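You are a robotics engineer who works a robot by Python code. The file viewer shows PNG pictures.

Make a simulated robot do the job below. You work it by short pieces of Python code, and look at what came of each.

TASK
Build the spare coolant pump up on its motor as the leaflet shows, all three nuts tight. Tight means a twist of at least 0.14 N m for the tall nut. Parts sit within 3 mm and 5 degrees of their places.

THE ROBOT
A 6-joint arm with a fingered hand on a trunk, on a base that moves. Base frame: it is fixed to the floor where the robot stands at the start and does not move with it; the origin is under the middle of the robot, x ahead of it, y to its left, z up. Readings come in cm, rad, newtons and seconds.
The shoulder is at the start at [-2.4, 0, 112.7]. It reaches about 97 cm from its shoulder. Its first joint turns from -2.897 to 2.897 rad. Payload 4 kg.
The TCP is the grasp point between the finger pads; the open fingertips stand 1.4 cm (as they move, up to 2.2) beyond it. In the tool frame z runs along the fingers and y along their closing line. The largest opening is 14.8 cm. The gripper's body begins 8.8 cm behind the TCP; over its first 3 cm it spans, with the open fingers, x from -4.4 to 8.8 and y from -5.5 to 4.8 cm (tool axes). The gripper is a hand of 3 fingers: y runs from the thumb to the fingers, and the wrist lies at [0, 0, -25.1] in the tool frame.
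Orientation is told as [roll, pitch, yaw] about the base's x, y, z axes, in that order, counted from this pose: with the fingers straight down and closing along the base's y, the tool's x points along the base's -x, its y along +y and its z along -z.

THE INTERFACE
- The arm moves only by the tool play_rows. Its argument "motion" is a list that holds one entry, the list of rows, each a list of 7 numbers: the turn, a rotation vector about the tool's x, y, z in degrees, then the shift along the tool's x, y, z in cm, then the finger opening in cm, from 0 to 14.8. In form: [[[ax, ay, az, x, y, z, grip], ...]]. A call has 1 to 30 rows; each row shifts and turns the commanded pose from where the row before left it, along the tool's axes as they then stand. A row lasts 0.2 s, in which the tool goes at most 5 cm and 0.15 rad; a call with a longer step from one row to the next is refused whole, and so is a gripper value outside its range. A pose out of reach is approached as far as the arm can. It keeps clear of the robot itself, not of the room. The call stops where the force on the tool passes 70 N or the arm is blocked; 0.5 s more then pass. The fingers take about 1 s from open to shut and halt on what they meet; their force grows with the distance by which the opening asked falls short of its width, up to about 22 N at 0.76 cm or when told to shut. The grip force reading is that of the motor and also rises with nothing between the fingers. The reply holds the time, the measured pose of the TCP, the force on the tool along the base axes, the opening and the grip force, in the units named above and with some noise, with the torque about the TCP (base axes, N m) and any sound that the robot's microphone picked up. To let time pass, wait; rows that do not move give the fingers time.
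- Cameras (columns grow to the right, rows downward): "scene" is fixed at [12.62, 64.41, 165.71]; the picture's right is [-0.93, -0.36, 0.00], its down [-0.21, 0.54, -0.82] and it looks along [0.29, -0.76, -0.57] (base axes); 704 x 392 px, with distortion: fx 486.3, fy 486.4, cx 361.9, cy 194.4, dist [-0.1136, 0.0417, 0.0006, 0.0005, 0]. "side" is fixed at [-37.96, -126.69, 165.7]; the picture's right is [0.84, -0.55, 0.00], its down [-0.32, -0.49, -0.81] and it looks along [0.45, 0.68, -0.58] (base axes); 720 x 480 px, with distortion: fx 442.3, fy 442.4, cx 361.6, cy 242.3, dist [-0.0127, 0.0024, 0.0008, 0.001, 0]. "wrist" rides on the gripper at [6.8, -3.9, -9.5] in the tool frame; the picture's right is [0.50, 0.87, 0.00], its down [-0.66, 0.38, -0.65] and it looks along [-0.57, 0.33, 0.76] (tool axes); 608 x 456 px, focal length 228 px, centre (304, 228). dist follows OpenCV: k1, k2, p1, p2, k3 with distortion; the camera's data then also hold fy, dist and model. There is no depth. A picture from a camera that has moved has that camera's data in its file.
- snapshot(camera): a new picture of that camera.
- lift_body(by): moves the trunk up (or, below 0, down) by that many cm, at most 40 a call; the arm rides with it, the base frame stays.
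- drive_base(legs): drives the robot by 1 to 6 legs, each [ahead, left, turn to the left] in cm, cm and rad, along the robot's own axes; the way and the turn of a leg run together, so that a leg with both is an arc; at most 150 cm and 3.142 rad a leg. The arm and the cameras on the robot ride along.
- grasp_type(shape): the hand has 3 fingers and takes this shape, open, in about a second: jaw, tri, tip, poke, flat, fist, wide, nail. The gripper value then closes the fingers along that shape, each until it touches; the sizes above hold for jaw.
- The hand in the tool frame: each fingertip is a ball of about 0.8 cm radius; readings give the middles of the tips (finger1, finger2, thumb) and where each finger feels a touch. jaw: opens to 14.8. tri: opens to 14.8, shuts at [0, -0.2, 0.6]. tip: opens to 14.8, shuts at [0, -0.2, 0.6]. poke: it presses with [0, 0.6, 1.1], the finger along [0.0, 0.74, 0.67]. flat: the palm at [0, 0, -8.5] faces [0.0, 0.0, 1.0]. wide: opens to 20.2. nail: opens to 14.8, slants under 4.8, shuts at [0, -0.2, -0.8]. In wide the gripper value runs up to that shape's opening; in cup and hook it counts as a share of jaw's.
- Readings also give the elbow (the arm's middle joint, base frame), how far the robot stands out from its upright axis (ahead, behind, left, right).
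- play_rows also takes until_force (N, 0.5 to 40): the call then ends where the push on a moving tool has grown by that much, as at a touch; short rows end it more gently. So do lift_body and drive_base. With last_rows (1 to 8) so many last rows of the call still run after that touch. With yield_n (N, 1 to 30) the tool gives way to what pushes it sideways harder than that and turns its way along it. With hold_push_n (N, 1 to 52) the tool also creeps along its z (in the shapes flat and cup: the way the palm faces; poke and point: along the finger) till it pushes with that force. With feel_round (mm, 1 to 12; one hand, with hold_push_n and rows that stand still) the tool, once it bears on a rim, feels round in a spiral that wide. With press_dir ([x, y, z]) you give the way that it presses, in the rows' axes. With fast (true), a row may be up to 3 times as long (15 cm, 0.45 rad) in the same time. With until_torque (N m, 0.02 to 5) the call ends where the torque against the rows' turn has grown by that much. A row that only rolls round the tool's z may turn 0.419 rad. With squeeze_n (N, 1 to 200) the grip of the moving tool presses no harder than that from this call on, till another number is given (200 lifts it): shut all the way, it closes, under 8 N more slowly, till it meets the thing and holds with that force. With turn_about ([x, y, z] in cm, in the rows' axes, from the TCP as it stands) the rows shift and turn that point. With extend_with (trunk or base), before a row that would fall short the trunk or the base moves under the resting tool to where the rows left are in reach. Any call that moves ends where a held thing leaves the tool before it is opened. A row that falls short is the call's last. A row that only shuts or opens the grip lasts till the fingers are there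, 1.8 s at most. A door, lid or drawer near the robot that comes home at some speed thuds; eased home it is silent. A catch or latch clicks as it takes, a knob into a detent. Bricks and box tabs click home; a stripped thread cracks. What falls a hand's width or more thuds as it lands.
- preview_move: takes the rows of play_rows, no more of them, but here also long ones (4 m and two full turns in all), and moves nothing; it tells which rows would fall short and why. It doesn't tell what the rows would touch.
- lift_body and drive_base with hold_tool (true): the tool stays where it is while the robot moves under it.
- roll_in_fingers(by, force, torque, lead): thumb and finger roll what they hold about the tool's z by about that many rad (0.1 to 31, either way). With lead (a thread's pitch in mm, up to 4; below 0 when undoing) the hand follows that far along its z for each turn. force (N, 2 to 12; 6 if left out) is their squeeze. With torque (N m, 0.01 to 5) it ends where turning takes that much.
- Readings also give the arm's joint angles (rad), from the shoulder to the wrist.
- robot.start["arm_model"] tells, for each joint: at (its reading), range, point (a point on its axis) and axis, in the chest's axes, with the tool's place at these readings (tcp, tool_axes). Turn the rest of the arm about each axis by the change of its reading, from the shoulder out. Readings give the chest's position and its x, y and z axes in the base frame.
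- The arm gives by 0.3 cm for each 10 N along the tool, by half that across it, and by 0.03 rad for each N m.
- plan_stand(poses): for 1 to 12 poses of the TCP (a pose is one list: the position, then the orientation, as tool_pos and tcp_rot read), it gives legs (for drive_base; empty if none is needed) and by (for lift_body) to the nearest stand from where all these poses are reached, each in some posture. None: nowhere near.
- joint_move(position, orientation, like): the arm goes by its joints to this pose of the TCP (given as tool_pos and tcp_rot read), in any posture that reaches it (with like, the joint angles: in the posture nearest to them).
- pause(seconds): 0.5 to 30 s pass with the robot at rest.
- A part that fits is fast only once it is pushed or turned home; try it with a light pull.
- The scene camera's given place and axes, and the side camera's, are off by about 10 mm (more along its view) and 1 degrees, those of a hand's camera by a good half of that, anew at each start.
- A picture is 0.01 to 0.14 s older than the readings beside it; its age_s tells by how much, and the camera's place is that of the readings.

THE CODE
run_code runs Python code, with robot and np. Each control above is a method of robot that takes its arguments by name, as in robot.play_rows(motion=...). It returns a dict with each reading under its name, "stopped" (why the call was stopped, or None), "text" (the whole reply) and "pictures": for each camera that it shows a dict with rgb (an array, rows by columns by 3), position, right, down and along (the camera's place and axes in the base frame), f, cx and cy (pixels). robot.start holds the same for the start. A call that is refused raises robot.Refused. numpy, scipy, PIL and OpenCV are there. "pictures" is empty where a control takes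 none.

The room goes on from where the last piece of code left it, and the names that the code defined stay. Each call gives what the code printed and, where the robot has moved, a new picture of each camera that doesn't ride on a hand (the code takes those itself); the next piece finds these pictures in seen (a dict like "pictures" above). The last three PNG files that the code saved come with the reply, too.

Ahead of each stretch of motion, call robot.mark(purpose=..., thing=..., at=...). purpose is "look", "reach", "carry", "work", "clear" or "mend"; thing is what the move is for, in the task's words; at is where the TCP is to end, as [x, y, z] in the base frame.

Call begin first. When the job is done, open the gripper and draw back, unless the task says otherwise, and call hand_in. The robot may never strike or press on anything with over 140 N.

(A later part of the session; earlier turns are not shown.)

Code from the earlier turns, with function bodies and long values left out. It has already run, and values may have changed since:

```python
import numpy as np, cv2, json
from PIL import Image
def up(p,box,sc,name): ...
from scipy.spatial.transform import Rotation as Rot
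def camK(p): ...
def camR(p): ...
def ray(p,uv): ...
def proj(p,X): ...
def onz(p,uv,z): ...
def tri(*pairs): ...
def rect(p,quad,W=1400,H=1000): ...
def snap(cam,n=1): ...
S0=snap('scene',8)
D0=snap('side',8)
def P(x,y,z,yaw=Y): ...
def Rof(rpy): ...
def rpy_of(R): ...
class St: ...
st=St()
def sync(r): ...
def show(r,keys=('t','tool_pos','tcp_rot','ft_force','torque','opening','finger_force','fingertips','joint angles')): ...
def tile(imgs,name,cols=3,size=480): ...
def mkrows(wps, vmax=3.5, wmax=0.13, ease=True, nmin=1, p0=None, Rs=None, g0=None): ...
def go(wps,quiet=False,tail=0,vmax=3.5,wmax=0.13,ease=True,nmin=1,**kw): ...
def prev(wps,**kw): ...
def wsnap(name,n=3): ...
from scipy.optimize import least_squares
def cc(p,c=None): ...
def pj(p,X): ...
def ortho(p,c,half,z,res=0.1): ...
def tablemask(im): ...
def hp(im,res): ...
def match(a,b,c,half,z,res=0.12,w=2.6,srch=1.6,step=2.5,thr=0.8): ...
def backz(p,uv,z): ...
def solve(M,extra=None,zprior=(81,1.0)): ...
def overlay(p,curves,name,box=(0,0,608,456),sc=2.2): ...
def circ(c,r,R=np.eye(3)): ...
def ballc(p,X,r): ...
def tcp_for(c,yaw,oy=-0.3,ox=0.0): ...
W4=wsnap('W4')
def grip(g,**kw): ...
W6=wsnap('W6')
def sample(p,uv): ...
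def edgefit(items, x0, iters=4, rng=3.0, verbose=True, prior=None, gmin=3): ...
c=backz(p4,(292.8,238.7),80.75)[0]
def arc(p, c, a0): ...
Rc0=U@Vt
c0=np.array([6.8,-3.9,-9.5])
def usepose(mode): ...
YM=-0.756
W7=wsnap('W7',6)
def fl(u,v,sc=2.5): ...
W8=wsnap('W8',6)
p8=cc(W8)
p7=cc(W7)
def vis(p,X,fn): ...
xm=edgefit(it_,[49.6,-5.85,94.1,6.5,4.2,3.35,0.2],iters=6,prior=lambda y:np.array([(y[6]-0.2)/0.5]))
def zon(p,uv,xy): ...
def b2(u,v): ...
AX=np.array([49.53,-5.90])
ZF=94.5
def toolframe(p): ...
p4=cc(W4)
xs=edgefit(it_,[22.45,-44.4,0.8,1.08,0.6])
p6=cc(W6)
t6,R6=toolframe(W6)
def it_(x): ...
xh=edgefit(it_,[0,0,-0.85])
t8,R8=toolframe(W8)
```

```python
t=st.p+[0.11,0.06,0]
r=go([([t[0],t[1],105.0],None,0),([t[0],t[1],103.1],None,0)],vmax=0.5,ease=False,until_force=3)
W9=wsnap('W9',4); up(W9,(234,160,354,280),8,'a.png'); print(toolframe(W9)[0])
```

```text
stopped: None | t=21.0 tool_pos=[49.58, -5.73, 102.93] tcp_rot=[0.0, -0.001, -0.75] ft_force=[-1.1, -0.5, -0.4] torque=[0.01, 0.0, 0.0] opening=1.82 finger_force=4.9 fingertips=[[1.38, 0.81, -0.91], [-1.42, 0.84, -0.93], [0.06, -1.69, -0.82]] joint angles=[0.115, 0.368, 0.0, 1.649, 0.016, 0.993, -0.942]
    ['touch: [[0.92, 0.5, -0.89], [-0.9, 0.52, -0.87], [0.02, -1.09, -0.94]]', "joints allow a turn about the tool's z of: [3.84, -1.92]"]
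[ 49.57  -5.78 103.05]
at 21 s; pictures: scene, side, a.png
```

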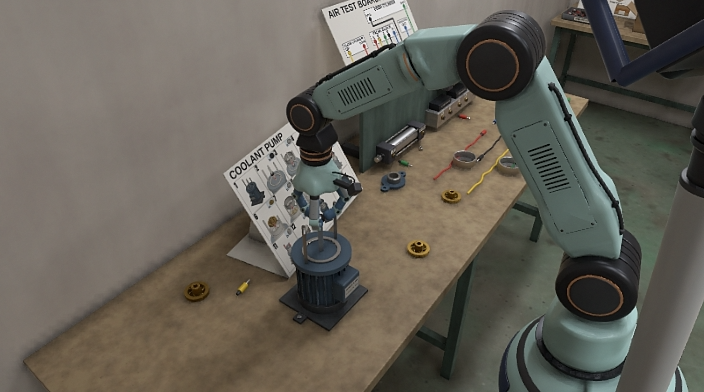

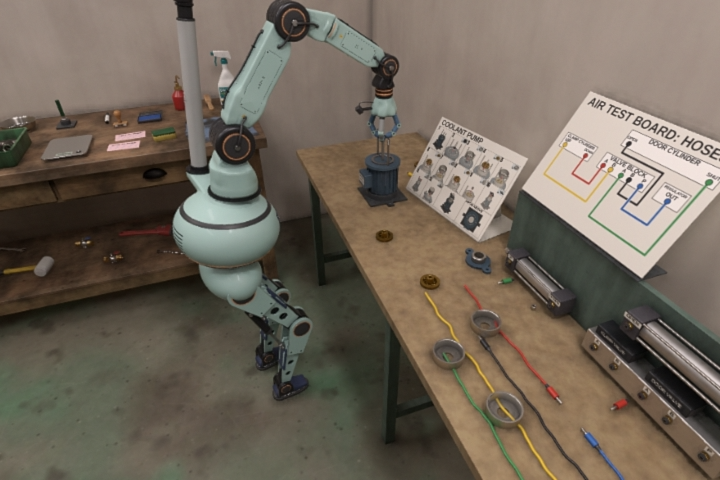

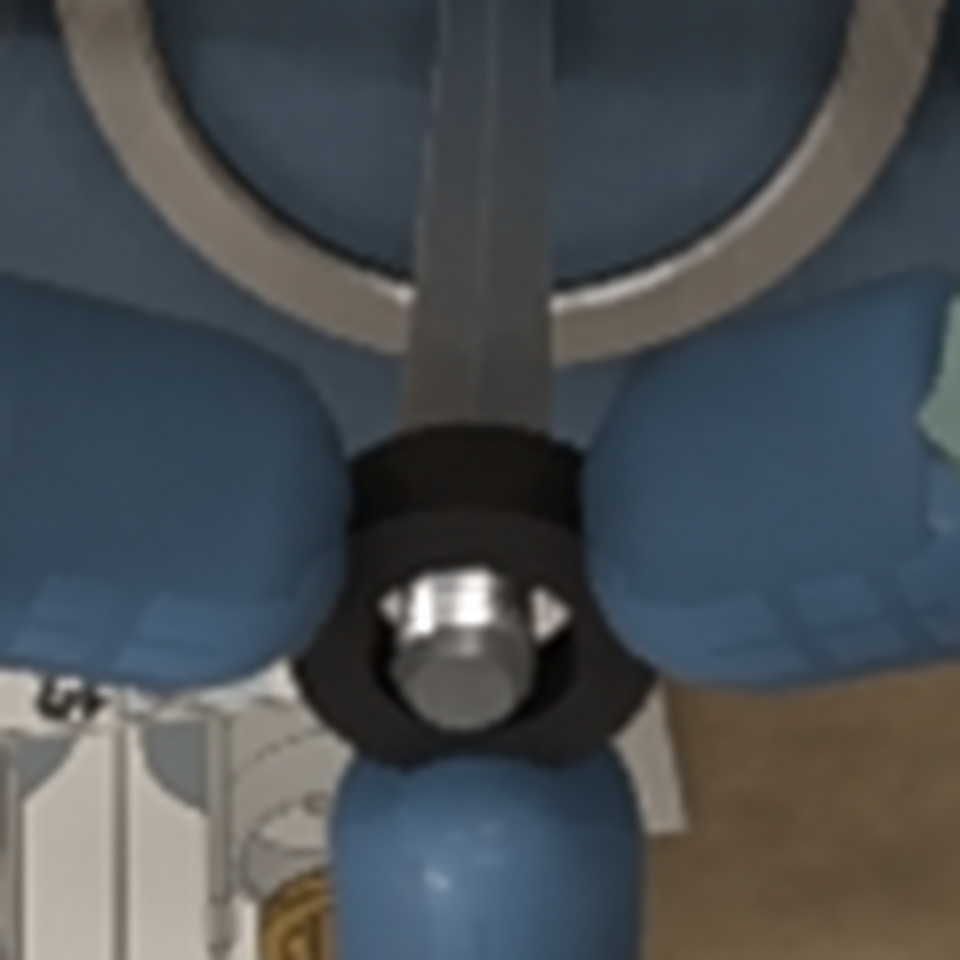

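```python
def fitmotor(W,fn=lambda u,v:(v<192)&~((abs(u-296)<12)&(v>130)),x0=None,draw=None,rings=(0,1,2),fixz=None):
    p=cc(W)
    def it_(x):
        o=[]
        for k,(r_,z_) in enumerate(((xm[3],x[2]),(xm[4],x[2]+xm[6]),(xm[5],x[2]+xm[6]))):
            if k in rings:
                X=circ([x[0],x[1],z_],r_); o.append((p,X,vis(p,X,fn)))
        return o
    x=edgefit(it_,[*AX,ZF] if x0 is None else x0,iters=5,prior=(lambda y:np.array([(y[2]-ZF)/fixz])) if fixz else None)
    if draw: overlay(p,[(pj(p,X)[0],(255,0,0)) for p,X,m in it_(x)],draw,(174,20,434,290),4)
    return x
x9=fitmotor(W9,draw='a.png'); x8=fitmotor(W8)
p9=cc(W9);t9,R9=toolframe(W9)
print('seal',t9+R9@xh,'tip',zon(p9,(234+464/8-.5,160+680/8-.5),x9[:2]), 'tip8',zon(p8,b2(464,795),x8[:2]))
```

```text
fit [49.534, -5.847, 94.629] n 85 med 0.301
fit [49.548, -5.911, 94.467] n 101 med 0.204
seal [ 49.4   -5.74 103.98] tip (np.float64(104.0579560666801), array([-0.3 , -0.02])) tip8 (np.float64(103.93072208389846), array([0.05, 0.  ]))
at 21 s; pictures: a.png
```

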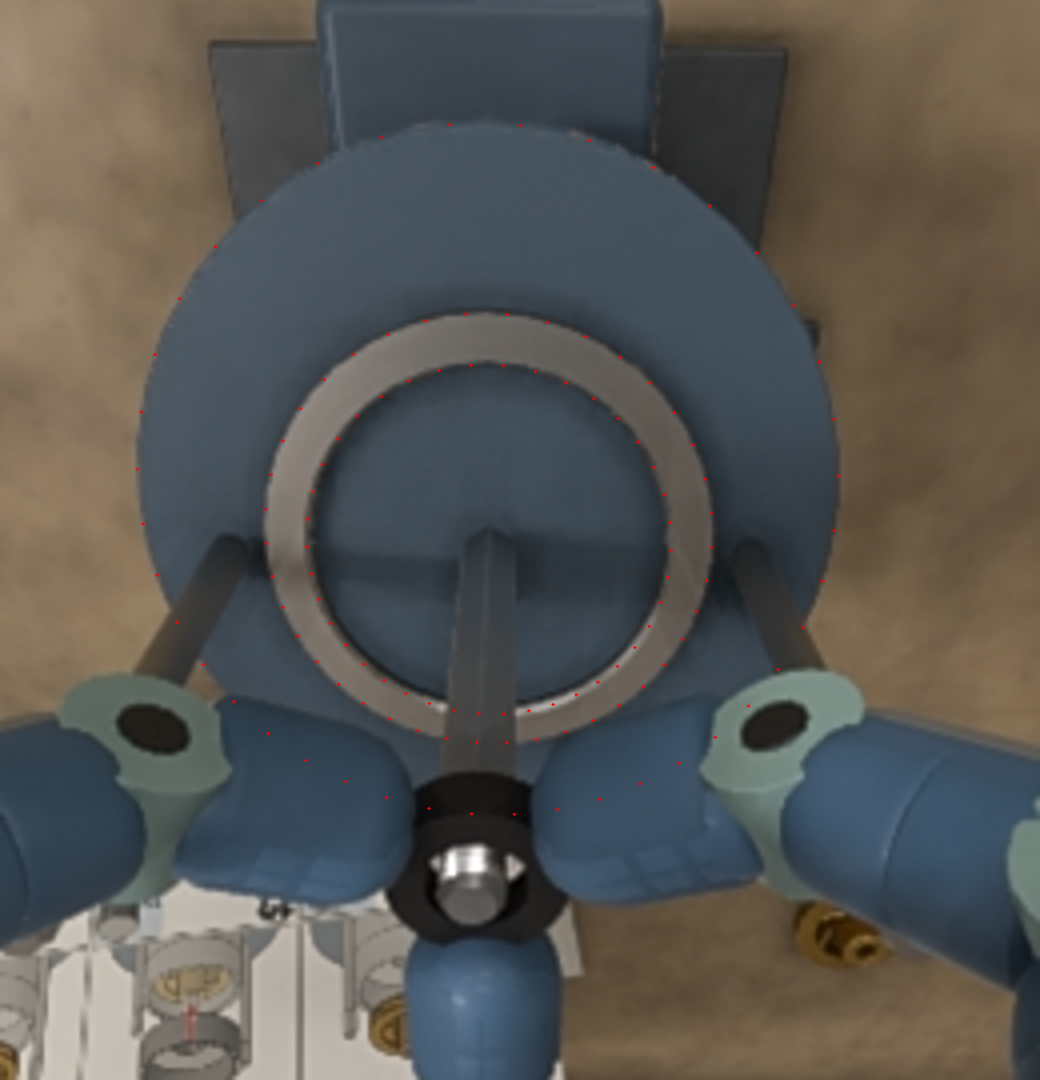

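```python
t=st.p+[0.05,-0.08,0]
r=go([([t[0],t[1],102.6],None,0),([t[0],t[1],95.9],None,0)],vmax=0.5,ease=False,until_force=4)
W10=wsnap('W10',2); Image.fromarray(W10['rgb'][::-1,::-1]).resize((1216,912),Image.BICUBIC).save('a.png'); print(toolframe(W10)[0])
```

```text
stopped: None | t=24.5 tool_pos=[49.6, -5.95, 95.9] tcp_rot=[0.0, -0.001, -0.75] ft_force=[-0.1, 1.4, 0.6] torque=[-0.04, -0.01, -0.01] opening=1.86 finger_force=4.9 fingertips=[[1.52, 0.81, -0.84], [-1.42, 0.84, -0.93], [0.06, -1.69, -0.82]] joint angles=[0.115, 0.471, 0.0, 1.712, 0.017, 0.829, -0.948]
    ['touch: [[0.97, 0.51, -0.79], [-0.89, 0.47, -0.94], [-0.01, -1.09, -0.86]]', "joints allow a turn about the tool's z of: [3.84, -1.92]"]
[49.66 -6.04 95.79]
at 25 s; pictures: scene, side, a.png
```

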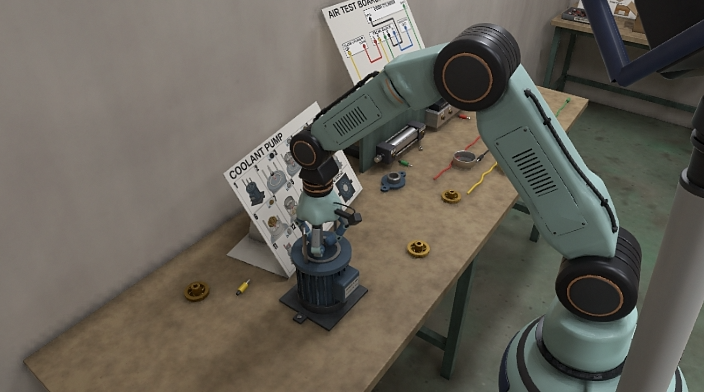

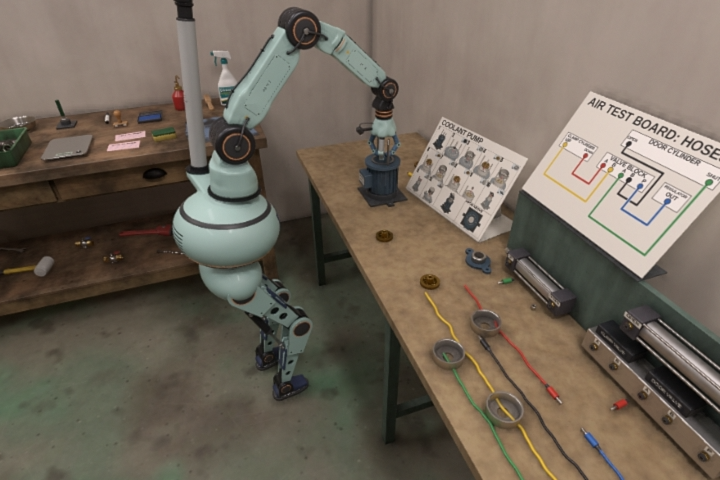

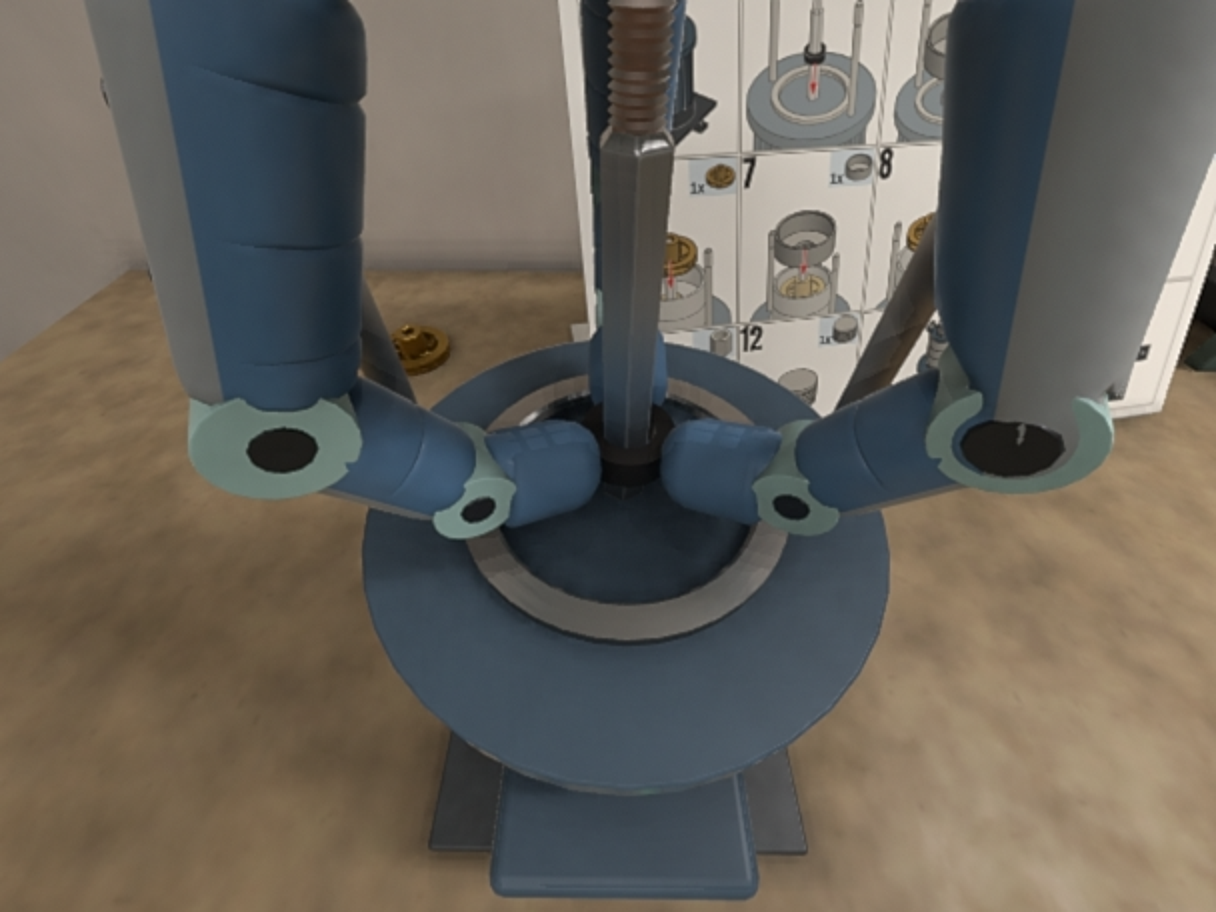

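```python
robot.mark(purpose='clear',thing='shaft seal',at=[49.6,-5.9,107.0])
r=grip(3.0,squeeze_n=200)
W11=wsnap('W11',2)
r=go([(st.p+[0,0,11.0],None,3.0)],vmax=3.0)
W12=wsnap('W12',4)
tile([(W11,(296,215),60),(W12,(296,140),60),(W10,(190,370),80)],'a.png')
up(W10['rgb'][::-1,::-1],(270,0,500,230),5,'b.png')
```

```text
stopped: None | t=25.6 tool_pos=[49.61, -5.98, 95.92] tcp_rot=[0.0, -0.001, -0.75] ft_force=[0.6, 0.2, 0.3] torque=[-0.03, -0.01, -0.01] opening=2.89 finger_force=0.0 fingertips=[[1.95, 1.13, -0.81], [-1.98, 1.09, -0.79], [-0.01, -2.3, -0.78]] joint angles=[0.115, 0.469, 0.0, 1.712, 0.017, 0.829, -0.946]
    ['mean force: [-0.18, 0.93, 0.03]', "joints allow a turn about the tool's z of: [3.84, -1.92]"]
stopped: None | t=27.2 tool_pos=[49.69, -5.77, 106.82] tcp_rot=[0.0, -0.001, -0.75] ft_force=[-0.2, 0.0, 0.1] torque=[0.02, 0.0, -0.01] opening=2.92 finger_force=0.1 fingertips=[[1.95, 1.13, -0.81], [-1.98, 1.09, -0.79], [-0.01, -2.3, -0.78]] joint angles=[0.119, 0.326, 0.0, 1.597, 0.016, 1.087, -0.944]
    ["joints allow a turn about the tool's z of: [3.84, -1.92]"]
at 27 s; pictures: scene, side, a.png, b.png
```

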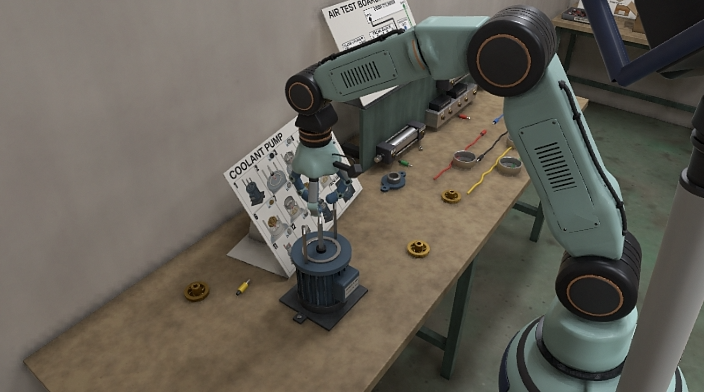

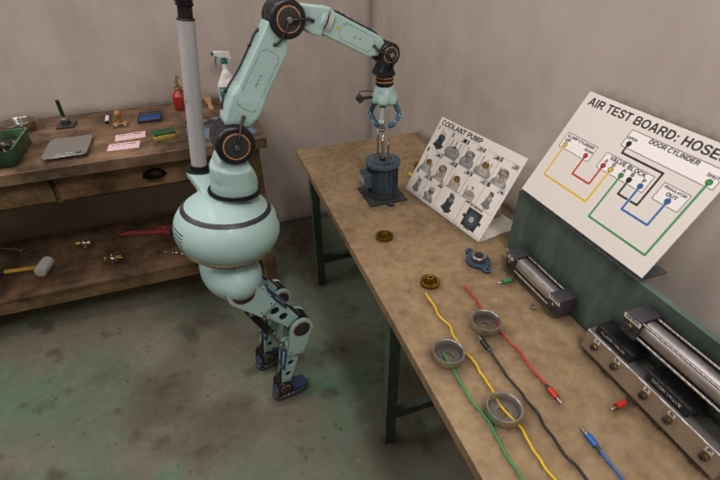

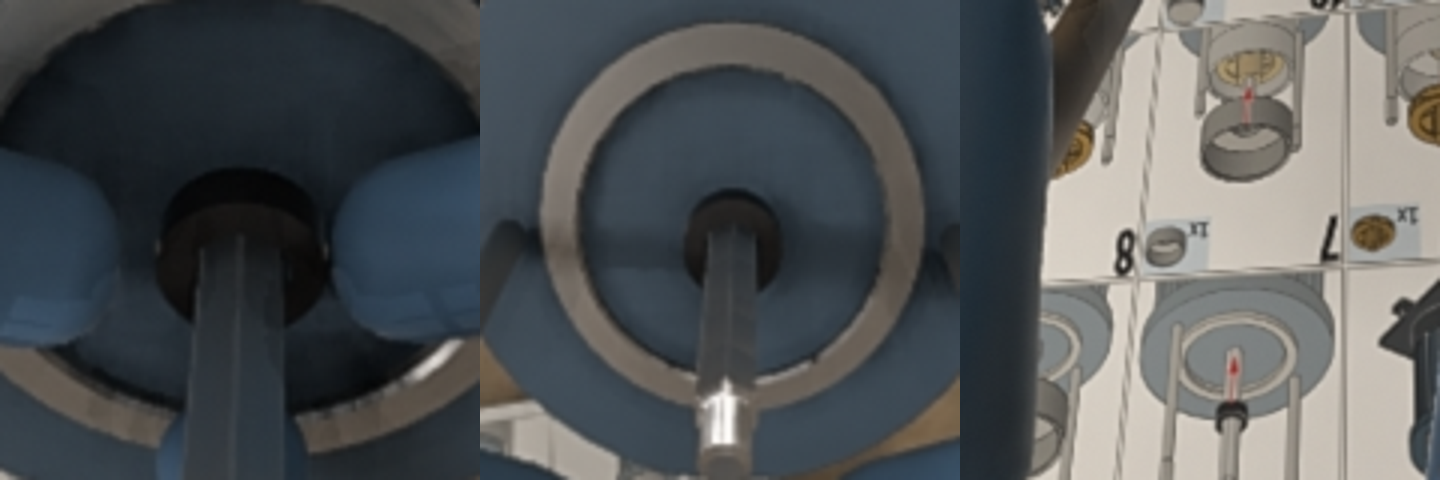

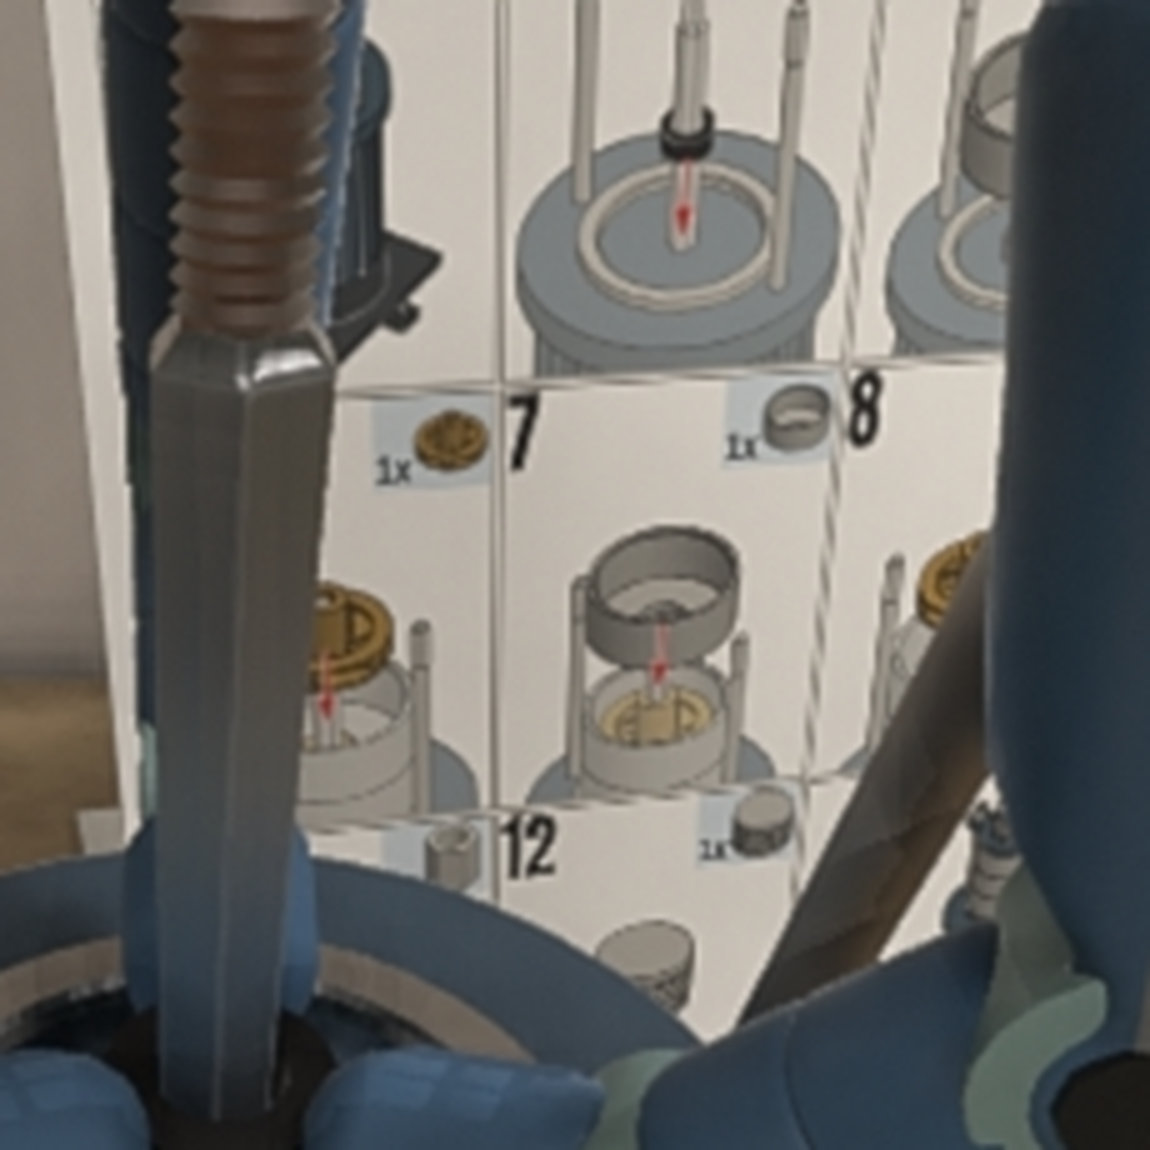

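```python
usepose('pic')
x12=fitmotor(W12); p=cc(W12)
im=overlay(p,[(pj(p,circ([*x12[:2],x12[2]+0.7],1.1))[0],(255,0,0)),(pj(p,circ([*x12[:2],x12[2]],1.1))[0],(0,255,0))],'a.png',(266,110,326,170),12)
print('legs',onz(D0,(322,285),0),onz(D0,(390,442),0),onz(S0,(447,378),0),onz(S0,(535,241),0))
am=robot.start['arm_model']
def fk_chest(q):
    T=np.eye(4)
    for i in range(7):
        ax=np.array(am['axis'][i]);
        if np.linalg.norm(ax)<0.5: continue
        Rr=Rot.from_rotvec(ax/np.linalg.norm(ax)*(q[i]-am['at'][i])).as_matrix();pt=np.array(am['point'][i])
        A=np.eye(4);A[:3,:3]=Rr;A[:3,3]=pt-Rr@pt;T=T@A
    return T[:3,:3]@am['tcp']+T[:3,3],T[:3,:3]@np.array(am['tool_axes']).T
rr=st.last
pc,Rc_=fk_chest(rr['joint angles']);Cx=np.array(rr['chest axes']).T
print(rr['chest position']+Cx@pc,rr['tool_pos'],rpy_of(Cx@Rc_))
def P(x,y,z,yaw=YM): return [x,y,z,0,0,yaw]
mo=[P(*AX,109),P(*AX,96)]
ch1=P(31.6,-77,82.5,-1.5);ch2=P(17,-79,82.5,-1.5);ch3=P(16.3,-96.8,82.5,-1.5);cov=P(49.4,-57,82.5);n1=P(47.9,-79.6,80,-1.2);n2=P(68,-59,80,-1.2);i1=P(33.3,-29.7,82);i2=P(30.8,-56,82);i3=P(77.8,4.4,82)
for name,ps in {'mo ch2':mo+[ch2],'mo ch1 ch2':mo+[ch1,ch2],'mo ch1 ch2 cov':mo+[ch1,ch2,cov,i1,i2],'mo ch3':mo+[ch3],'mo n1':mo+[n1],'mo n2':mo+[n2],'mo i3':mo+[i3],'ch3':[ch3],'n2':[n2]}.items():
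    try: print(name,robot.plan_stand(poses=ps)['text'].replace('\n',' '))
    except Exception as e: print(name,e)
```

```text
fit [49.5, -5.921, 94.536] n 102 med 0.201
legs [47.65 44.57  0.  ] [ 24.18 -52.49  -0.  ] [ 21.73 -51.41   0.  ] [  -3.17 -148.74    0.  ]
[ 49.66  -5.84 106.88] [49.69, -5.77, 106.82] [-0.   -0.   -0.75]
mo ch2 legs: [[7.5, -22.5, 0.0]] by: 0.0
mo ch1 ch2 legs: [[7.5, -22.5, 0.0]] by: 0.0
mo ch1 ch2 cov legs: [[7.5, -22.5, 0.0]] by: 0.0
mo ch3 legs: [[0.0, -30.0, 0.0], [0.0, 0.0, 0.524]] by: 0.0
mo n1 legs: [[0.0, -30.0, 0.0], [0.0, 0.0, 1.047]] by: 0.0
mo n2 legs: [[22.5, -15.0, 0.0]] by: -20.0
mo i3 legs: [[22.5, 7.5, 0.0]] by: -10.0
ch3 legs: [[-7.5, -45.0, 0.0]] by: 0.0
n2 legs: [[22.5, -15.0, 0.0]] by: -20.0
at 27 s; pictures: scene, side, a.png
```

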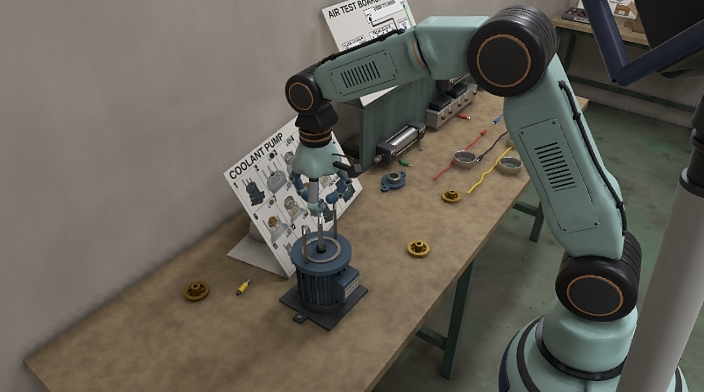

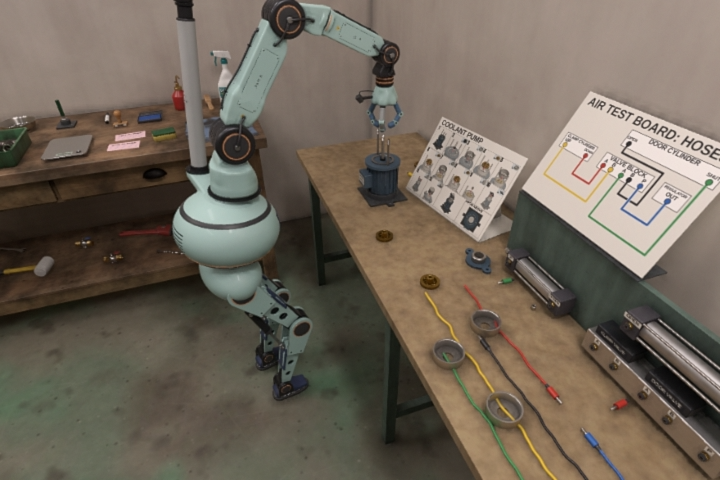

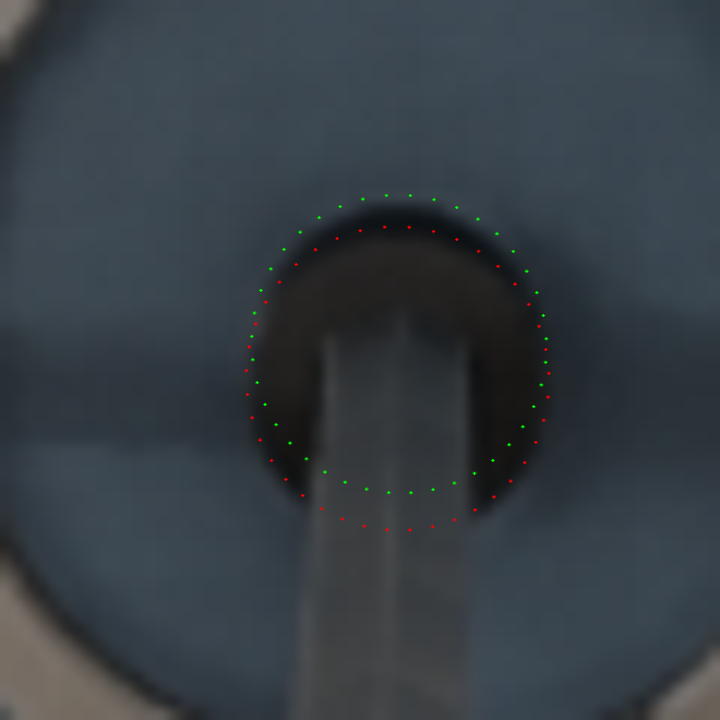

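```python
def ony(p,uv,y):
    o,v=ray(p,uv); return o+v*(y-o[1])/v[1]
print('belly c',ony(D0,(226,230),0),'front',ony(D0,(279,232),0),'back',ony(D0,(173,228),0))
print('feet',onz(D0,(276,398),0),onz(D0,(307,388),0),onz(D0,(259,368),0))
print('knee',ony(D0,(311,326),-13),ony(D0,(301,326),-13))
up(D0,(160,160,420,460),4,'a.png')
for name,ps in {'a':mo+[ch1,ch2,ch3,cov,i1,i2],'b':mo+[ch1,ch2,ch3,cov,i1,i2,n1]}.items():
    print(name,robot.plan_stand(poses=ps)['text'].replace('\n',' '))
```

```text
belly c [-8.74  0.   83.59] front [ 9.58  0.   75.93] back [-24.43   0.    90.15]
feet [-5.14 -9.29 -0.  ] [  8.46 -12.09   0.  ] [-5.03  9.73  0.  ]
knee [ 12.8  -13.    37.22] [  8.6  -13.    39.62]
a legs: [[0.0, -30.0, 0.0], [0.0, 0.0, 0.524]] by: 0.0
b legs: [[0.0, -30.0, 0.0], [0.0, 0.0, 1.047]] by: 0.0
at 27 s; pictures: scene, side, a.png
```

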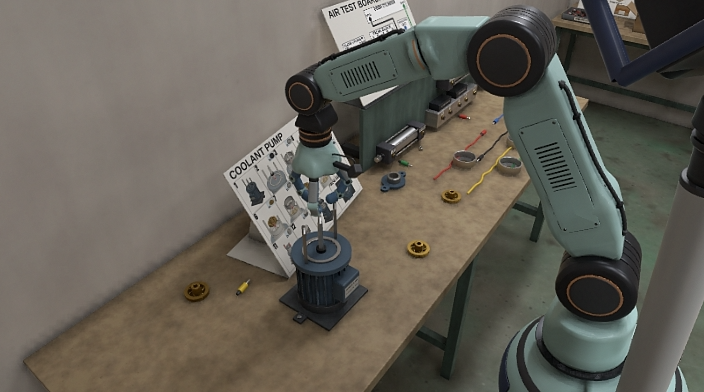

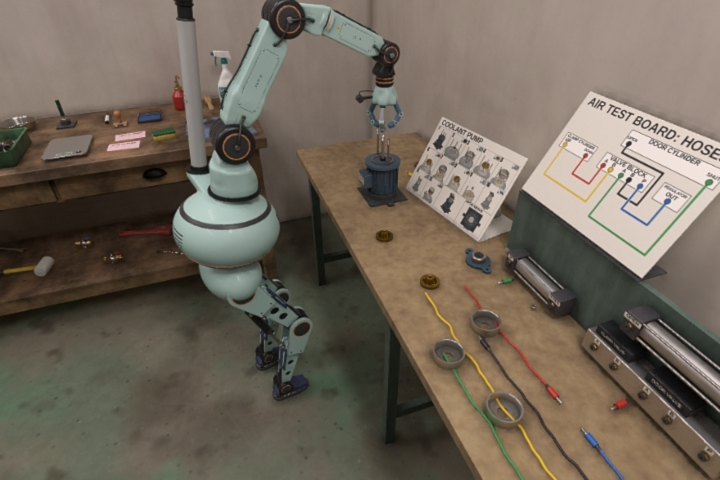

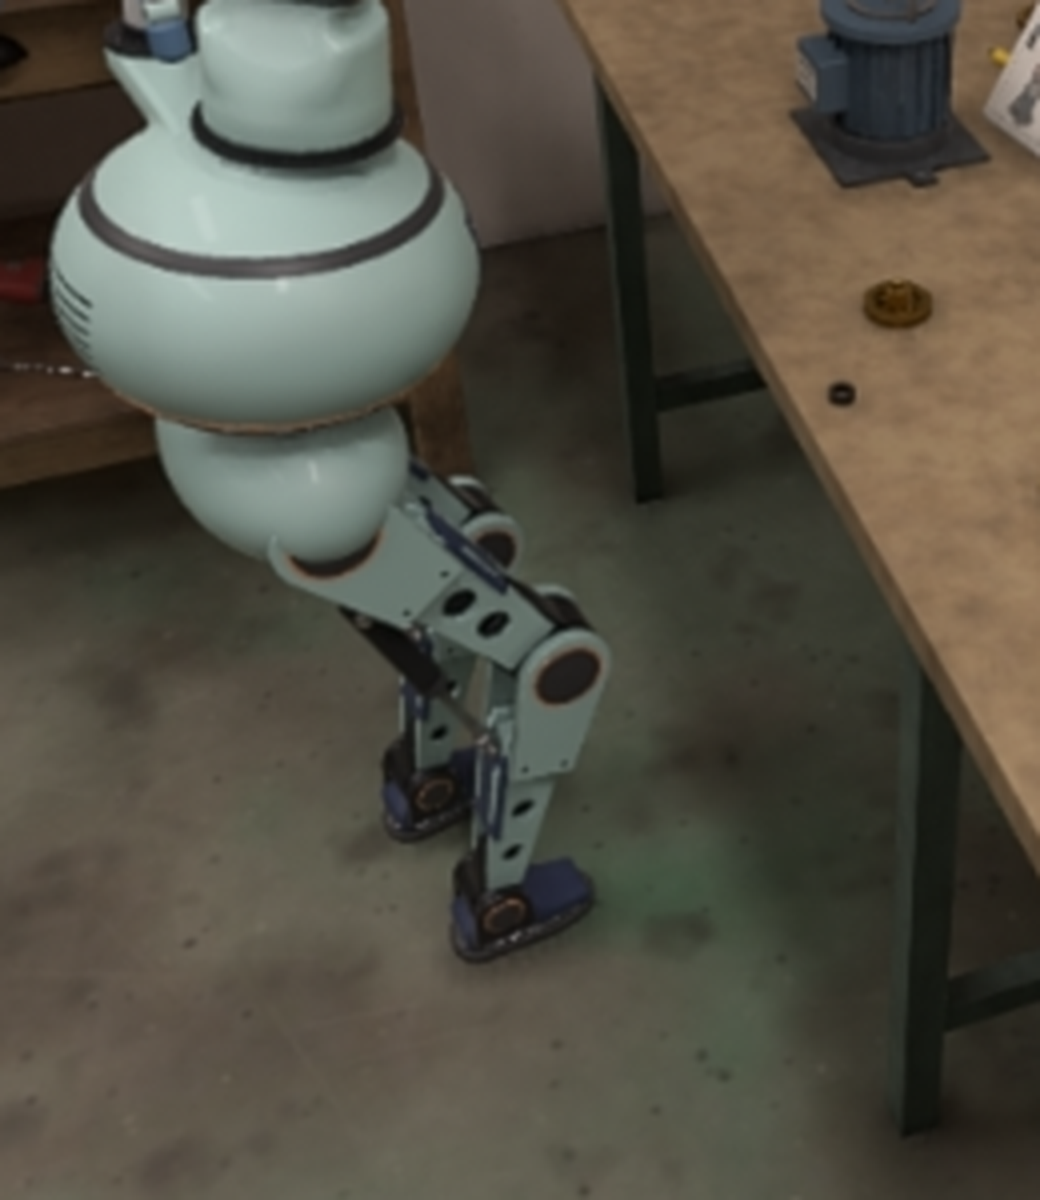

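```python
robot.mark(purpose='reach',thing='first chamber',at=[17,-79,83.0])
sync(st.last)
r=go([([44,-15,108],YM,3.0),([30,-33,105],-0.9,6.5),([15,-46,97],-1.0,9.6)],vmax=4.2)
r=robot.drive_base(legs=[[2,-32,0]]); show(r); sync(r); print(r['robot x, y, heading'],r['chest position'])
W13=wsnap('W13',4); Image.fromarray(W13['rgb'][::-1,::-1]).resize((1520,1140),Image.BICUBIC).save('a.png')
```

```text
stopped: None | t=30.7 tool_pos=[14.74, -46.03, 97.02] tcp_rot=[-0.004, 0.005, -1.003] ft_force=[-0.3, -0.7, 0.5] torque=[0.0, 0.0, 0.01] opening=9.43 finger_force=0.0 fingertips=[[4.76, 2.75, 0.57], [-4.76, 2.83, 0.57], [-0.06, -5.58, 0.57]] joint angles=[1.239, 0.469, 0.0, 1.826, 0.164, 0.813, -1.918]
    ["joints allow a turn about the tool's z of: [4.887, -1.047]"]
stopped: stopped in leg 1: the robot was blocked (the scanner: something stands in the base's way); the commanded pose is now the measured one | t=38.0 tool_pos=[16.65, -76.04, 97.08] tcp_rot=[-0.006, 0.005, -1.003] ft_force=[-0.7, -0.7, -0.3] torque=[0.0, 0.05, 0.02] opening=9.43 finger_force=0.2 fingertips=[[4.76, 2.75, 0.57], [-4.76, 2.83, 0.57], [-0.06, -5.58, 0.57]] joint angles=[1.239, 0.469, 0.0, 1.826, 0.162, 0.812, -1.916]
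    ['stops so far: 1', "stopped in leg 1: the robot was blocked (the scanner: something stands in the base's way); the commanded pose is now the measured one"]
[2.16, -29.82, 0.002] [-3.4, -30.07, 113.24]
at 38 s; pictures: scene, side, a.png
```

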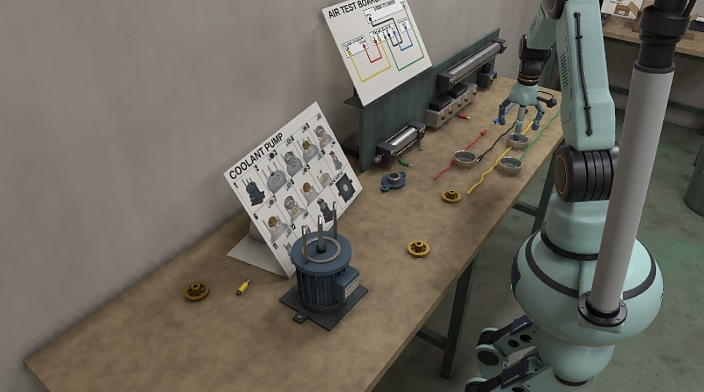

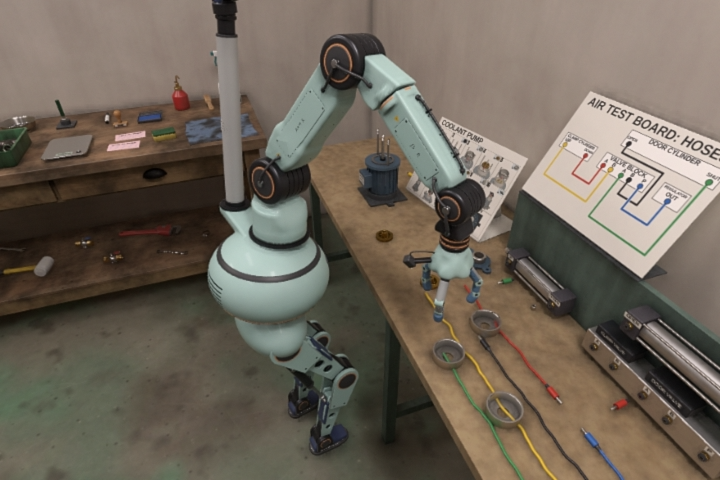

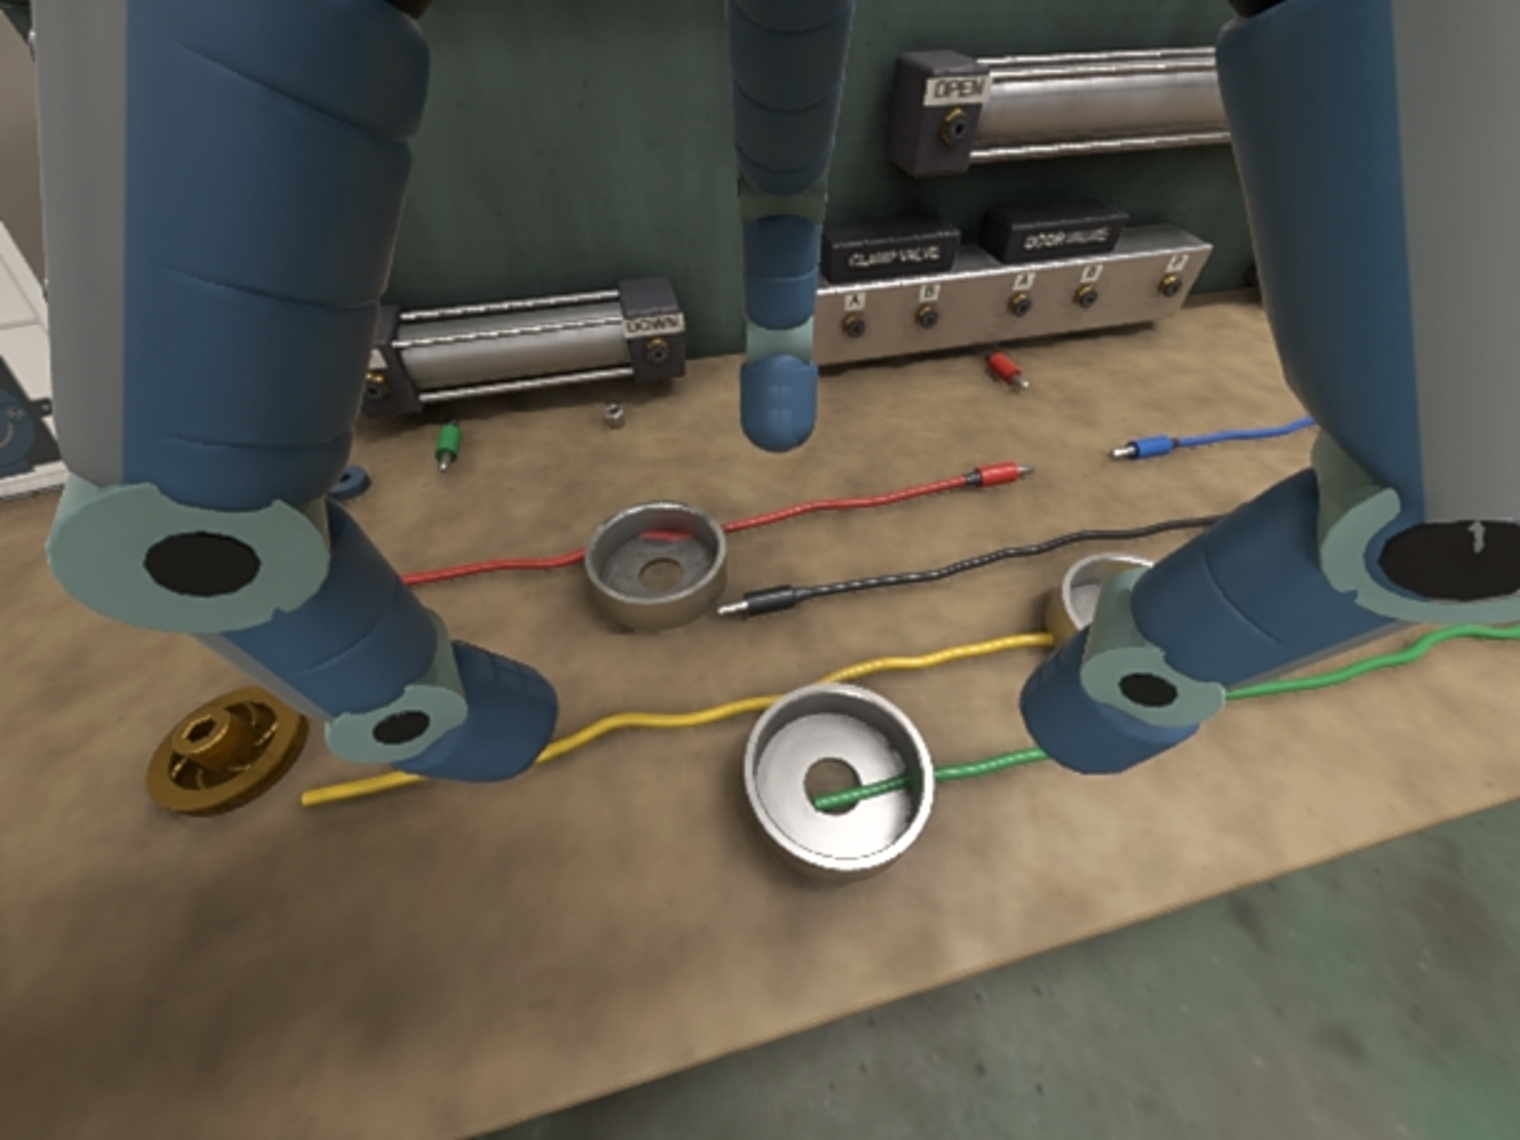

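```python
usepose('pic');p=cc(W13)
c=backz(p,fl(838,778),82.7)[0];print(c,backz(p,fl(831,786),80.3),backz(p,fl(655,551),82.7),backz(p,fl(661,574),80.3))
def it_(x):
    cT=[x[0],x[1],80+x[2]]
    return [(p,circ(cT,x[3]),None),(p,circ(cT,x[4]),None),(p,circ([x[0],x[1],80.2],x[5]),None),(p,circ([x[0],x[1],80.0],x[3]),arc(p,c,0.6))]
xc=edgefit(it_,[c[0],c[1],2.7,3.6,3.25,1.2],iters=6)
overlay(p,[(pj(p,X)[0],(255,0,0)) for p,X,m in it_(xc)],'a.png',(220,90,330,200),9)
tile([(W13,fl(613,415),12),(W13,fl(655,565),40),(W13,fl(225,750),45)],'b.png')
```

```text
[ 16.47 -79.05  82.7 ] [[ 16.96 -79.28  80.3 ]] [[ 31.49 -76.91  82.7 ]] [[ 31.85 -77.05  80.3 ]]
fit [16.991, -79.391, 1.758, 3.724, 3.729, 1.282] n 113 med 0.189
at 38 s; pictures: a.png, b.png
```

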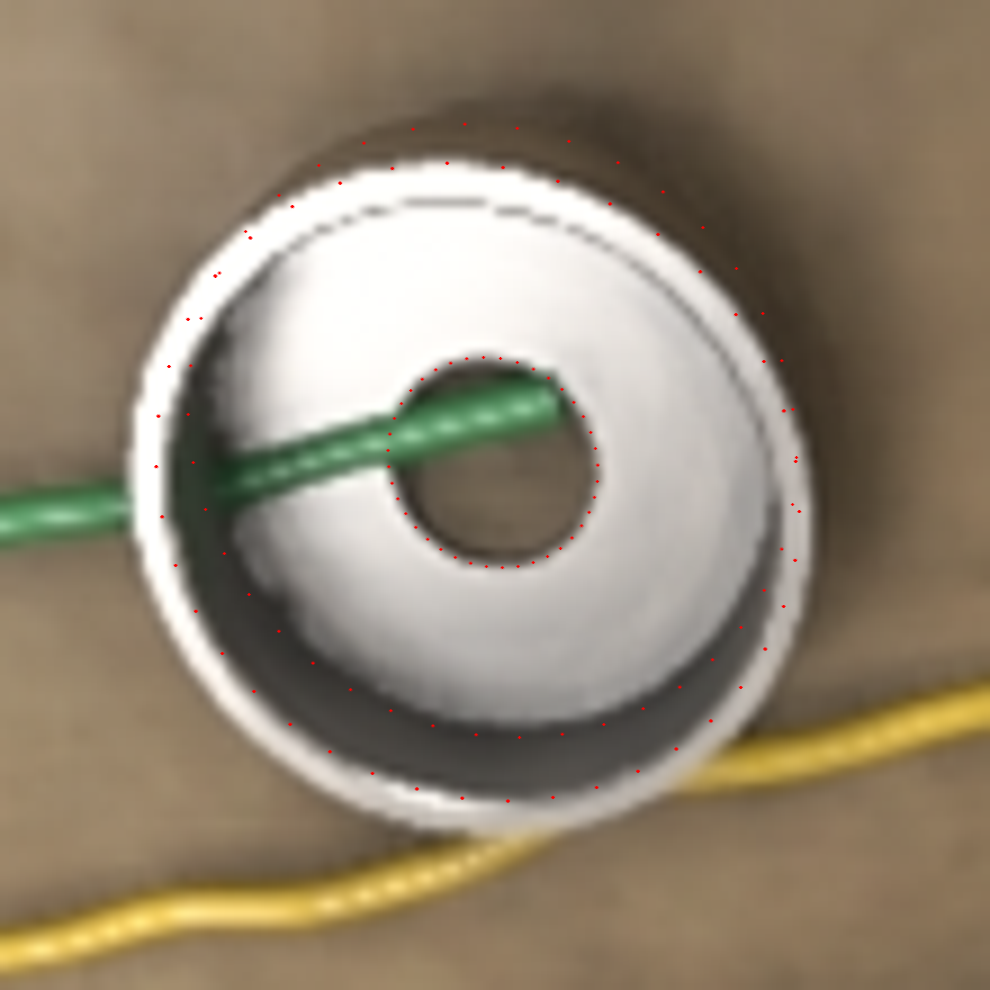

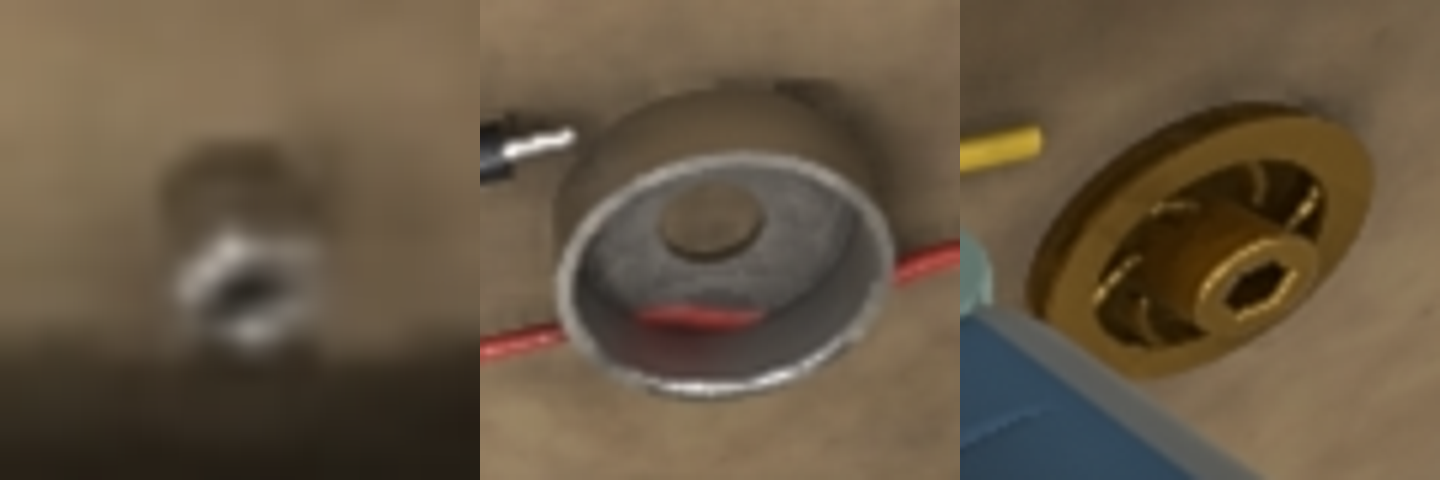

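```python
def it_(x):
    o=[]
    for cx_,cy_ in (x[0:2],x[6:8]):
        cT=[cx_,cy_,80+x[2]]
        o+=[(p,circ(cT,x[3]),None),(p,circ(cT,x[4]),None),(p,circ([cx_,cy_,80+x[8]],x[5]),None)]
    o+=[(p,circ([x[0],x[1],80+x[8]],x[4]),~arc(p,c,-0.3))]
    return o
xc=edgefit(it_,[16.75,-79.2,2.6,3.85,3.45,1.28,31.7,-77,0.4],iters=6,rng=1.8)
overlay(p,[(pj(p,X)[0],(255,0,0)) for p,X,m in it_(xc)],'a.png',(220,90,390,270),7)
```

```text
fit [1122.847, -1245.936, -3864.79, 646.137, 583.97, 215.802, 3635.865, -856.161, -4228.361] n 246 med 0.205
at 38 s; pictures: a.png
```

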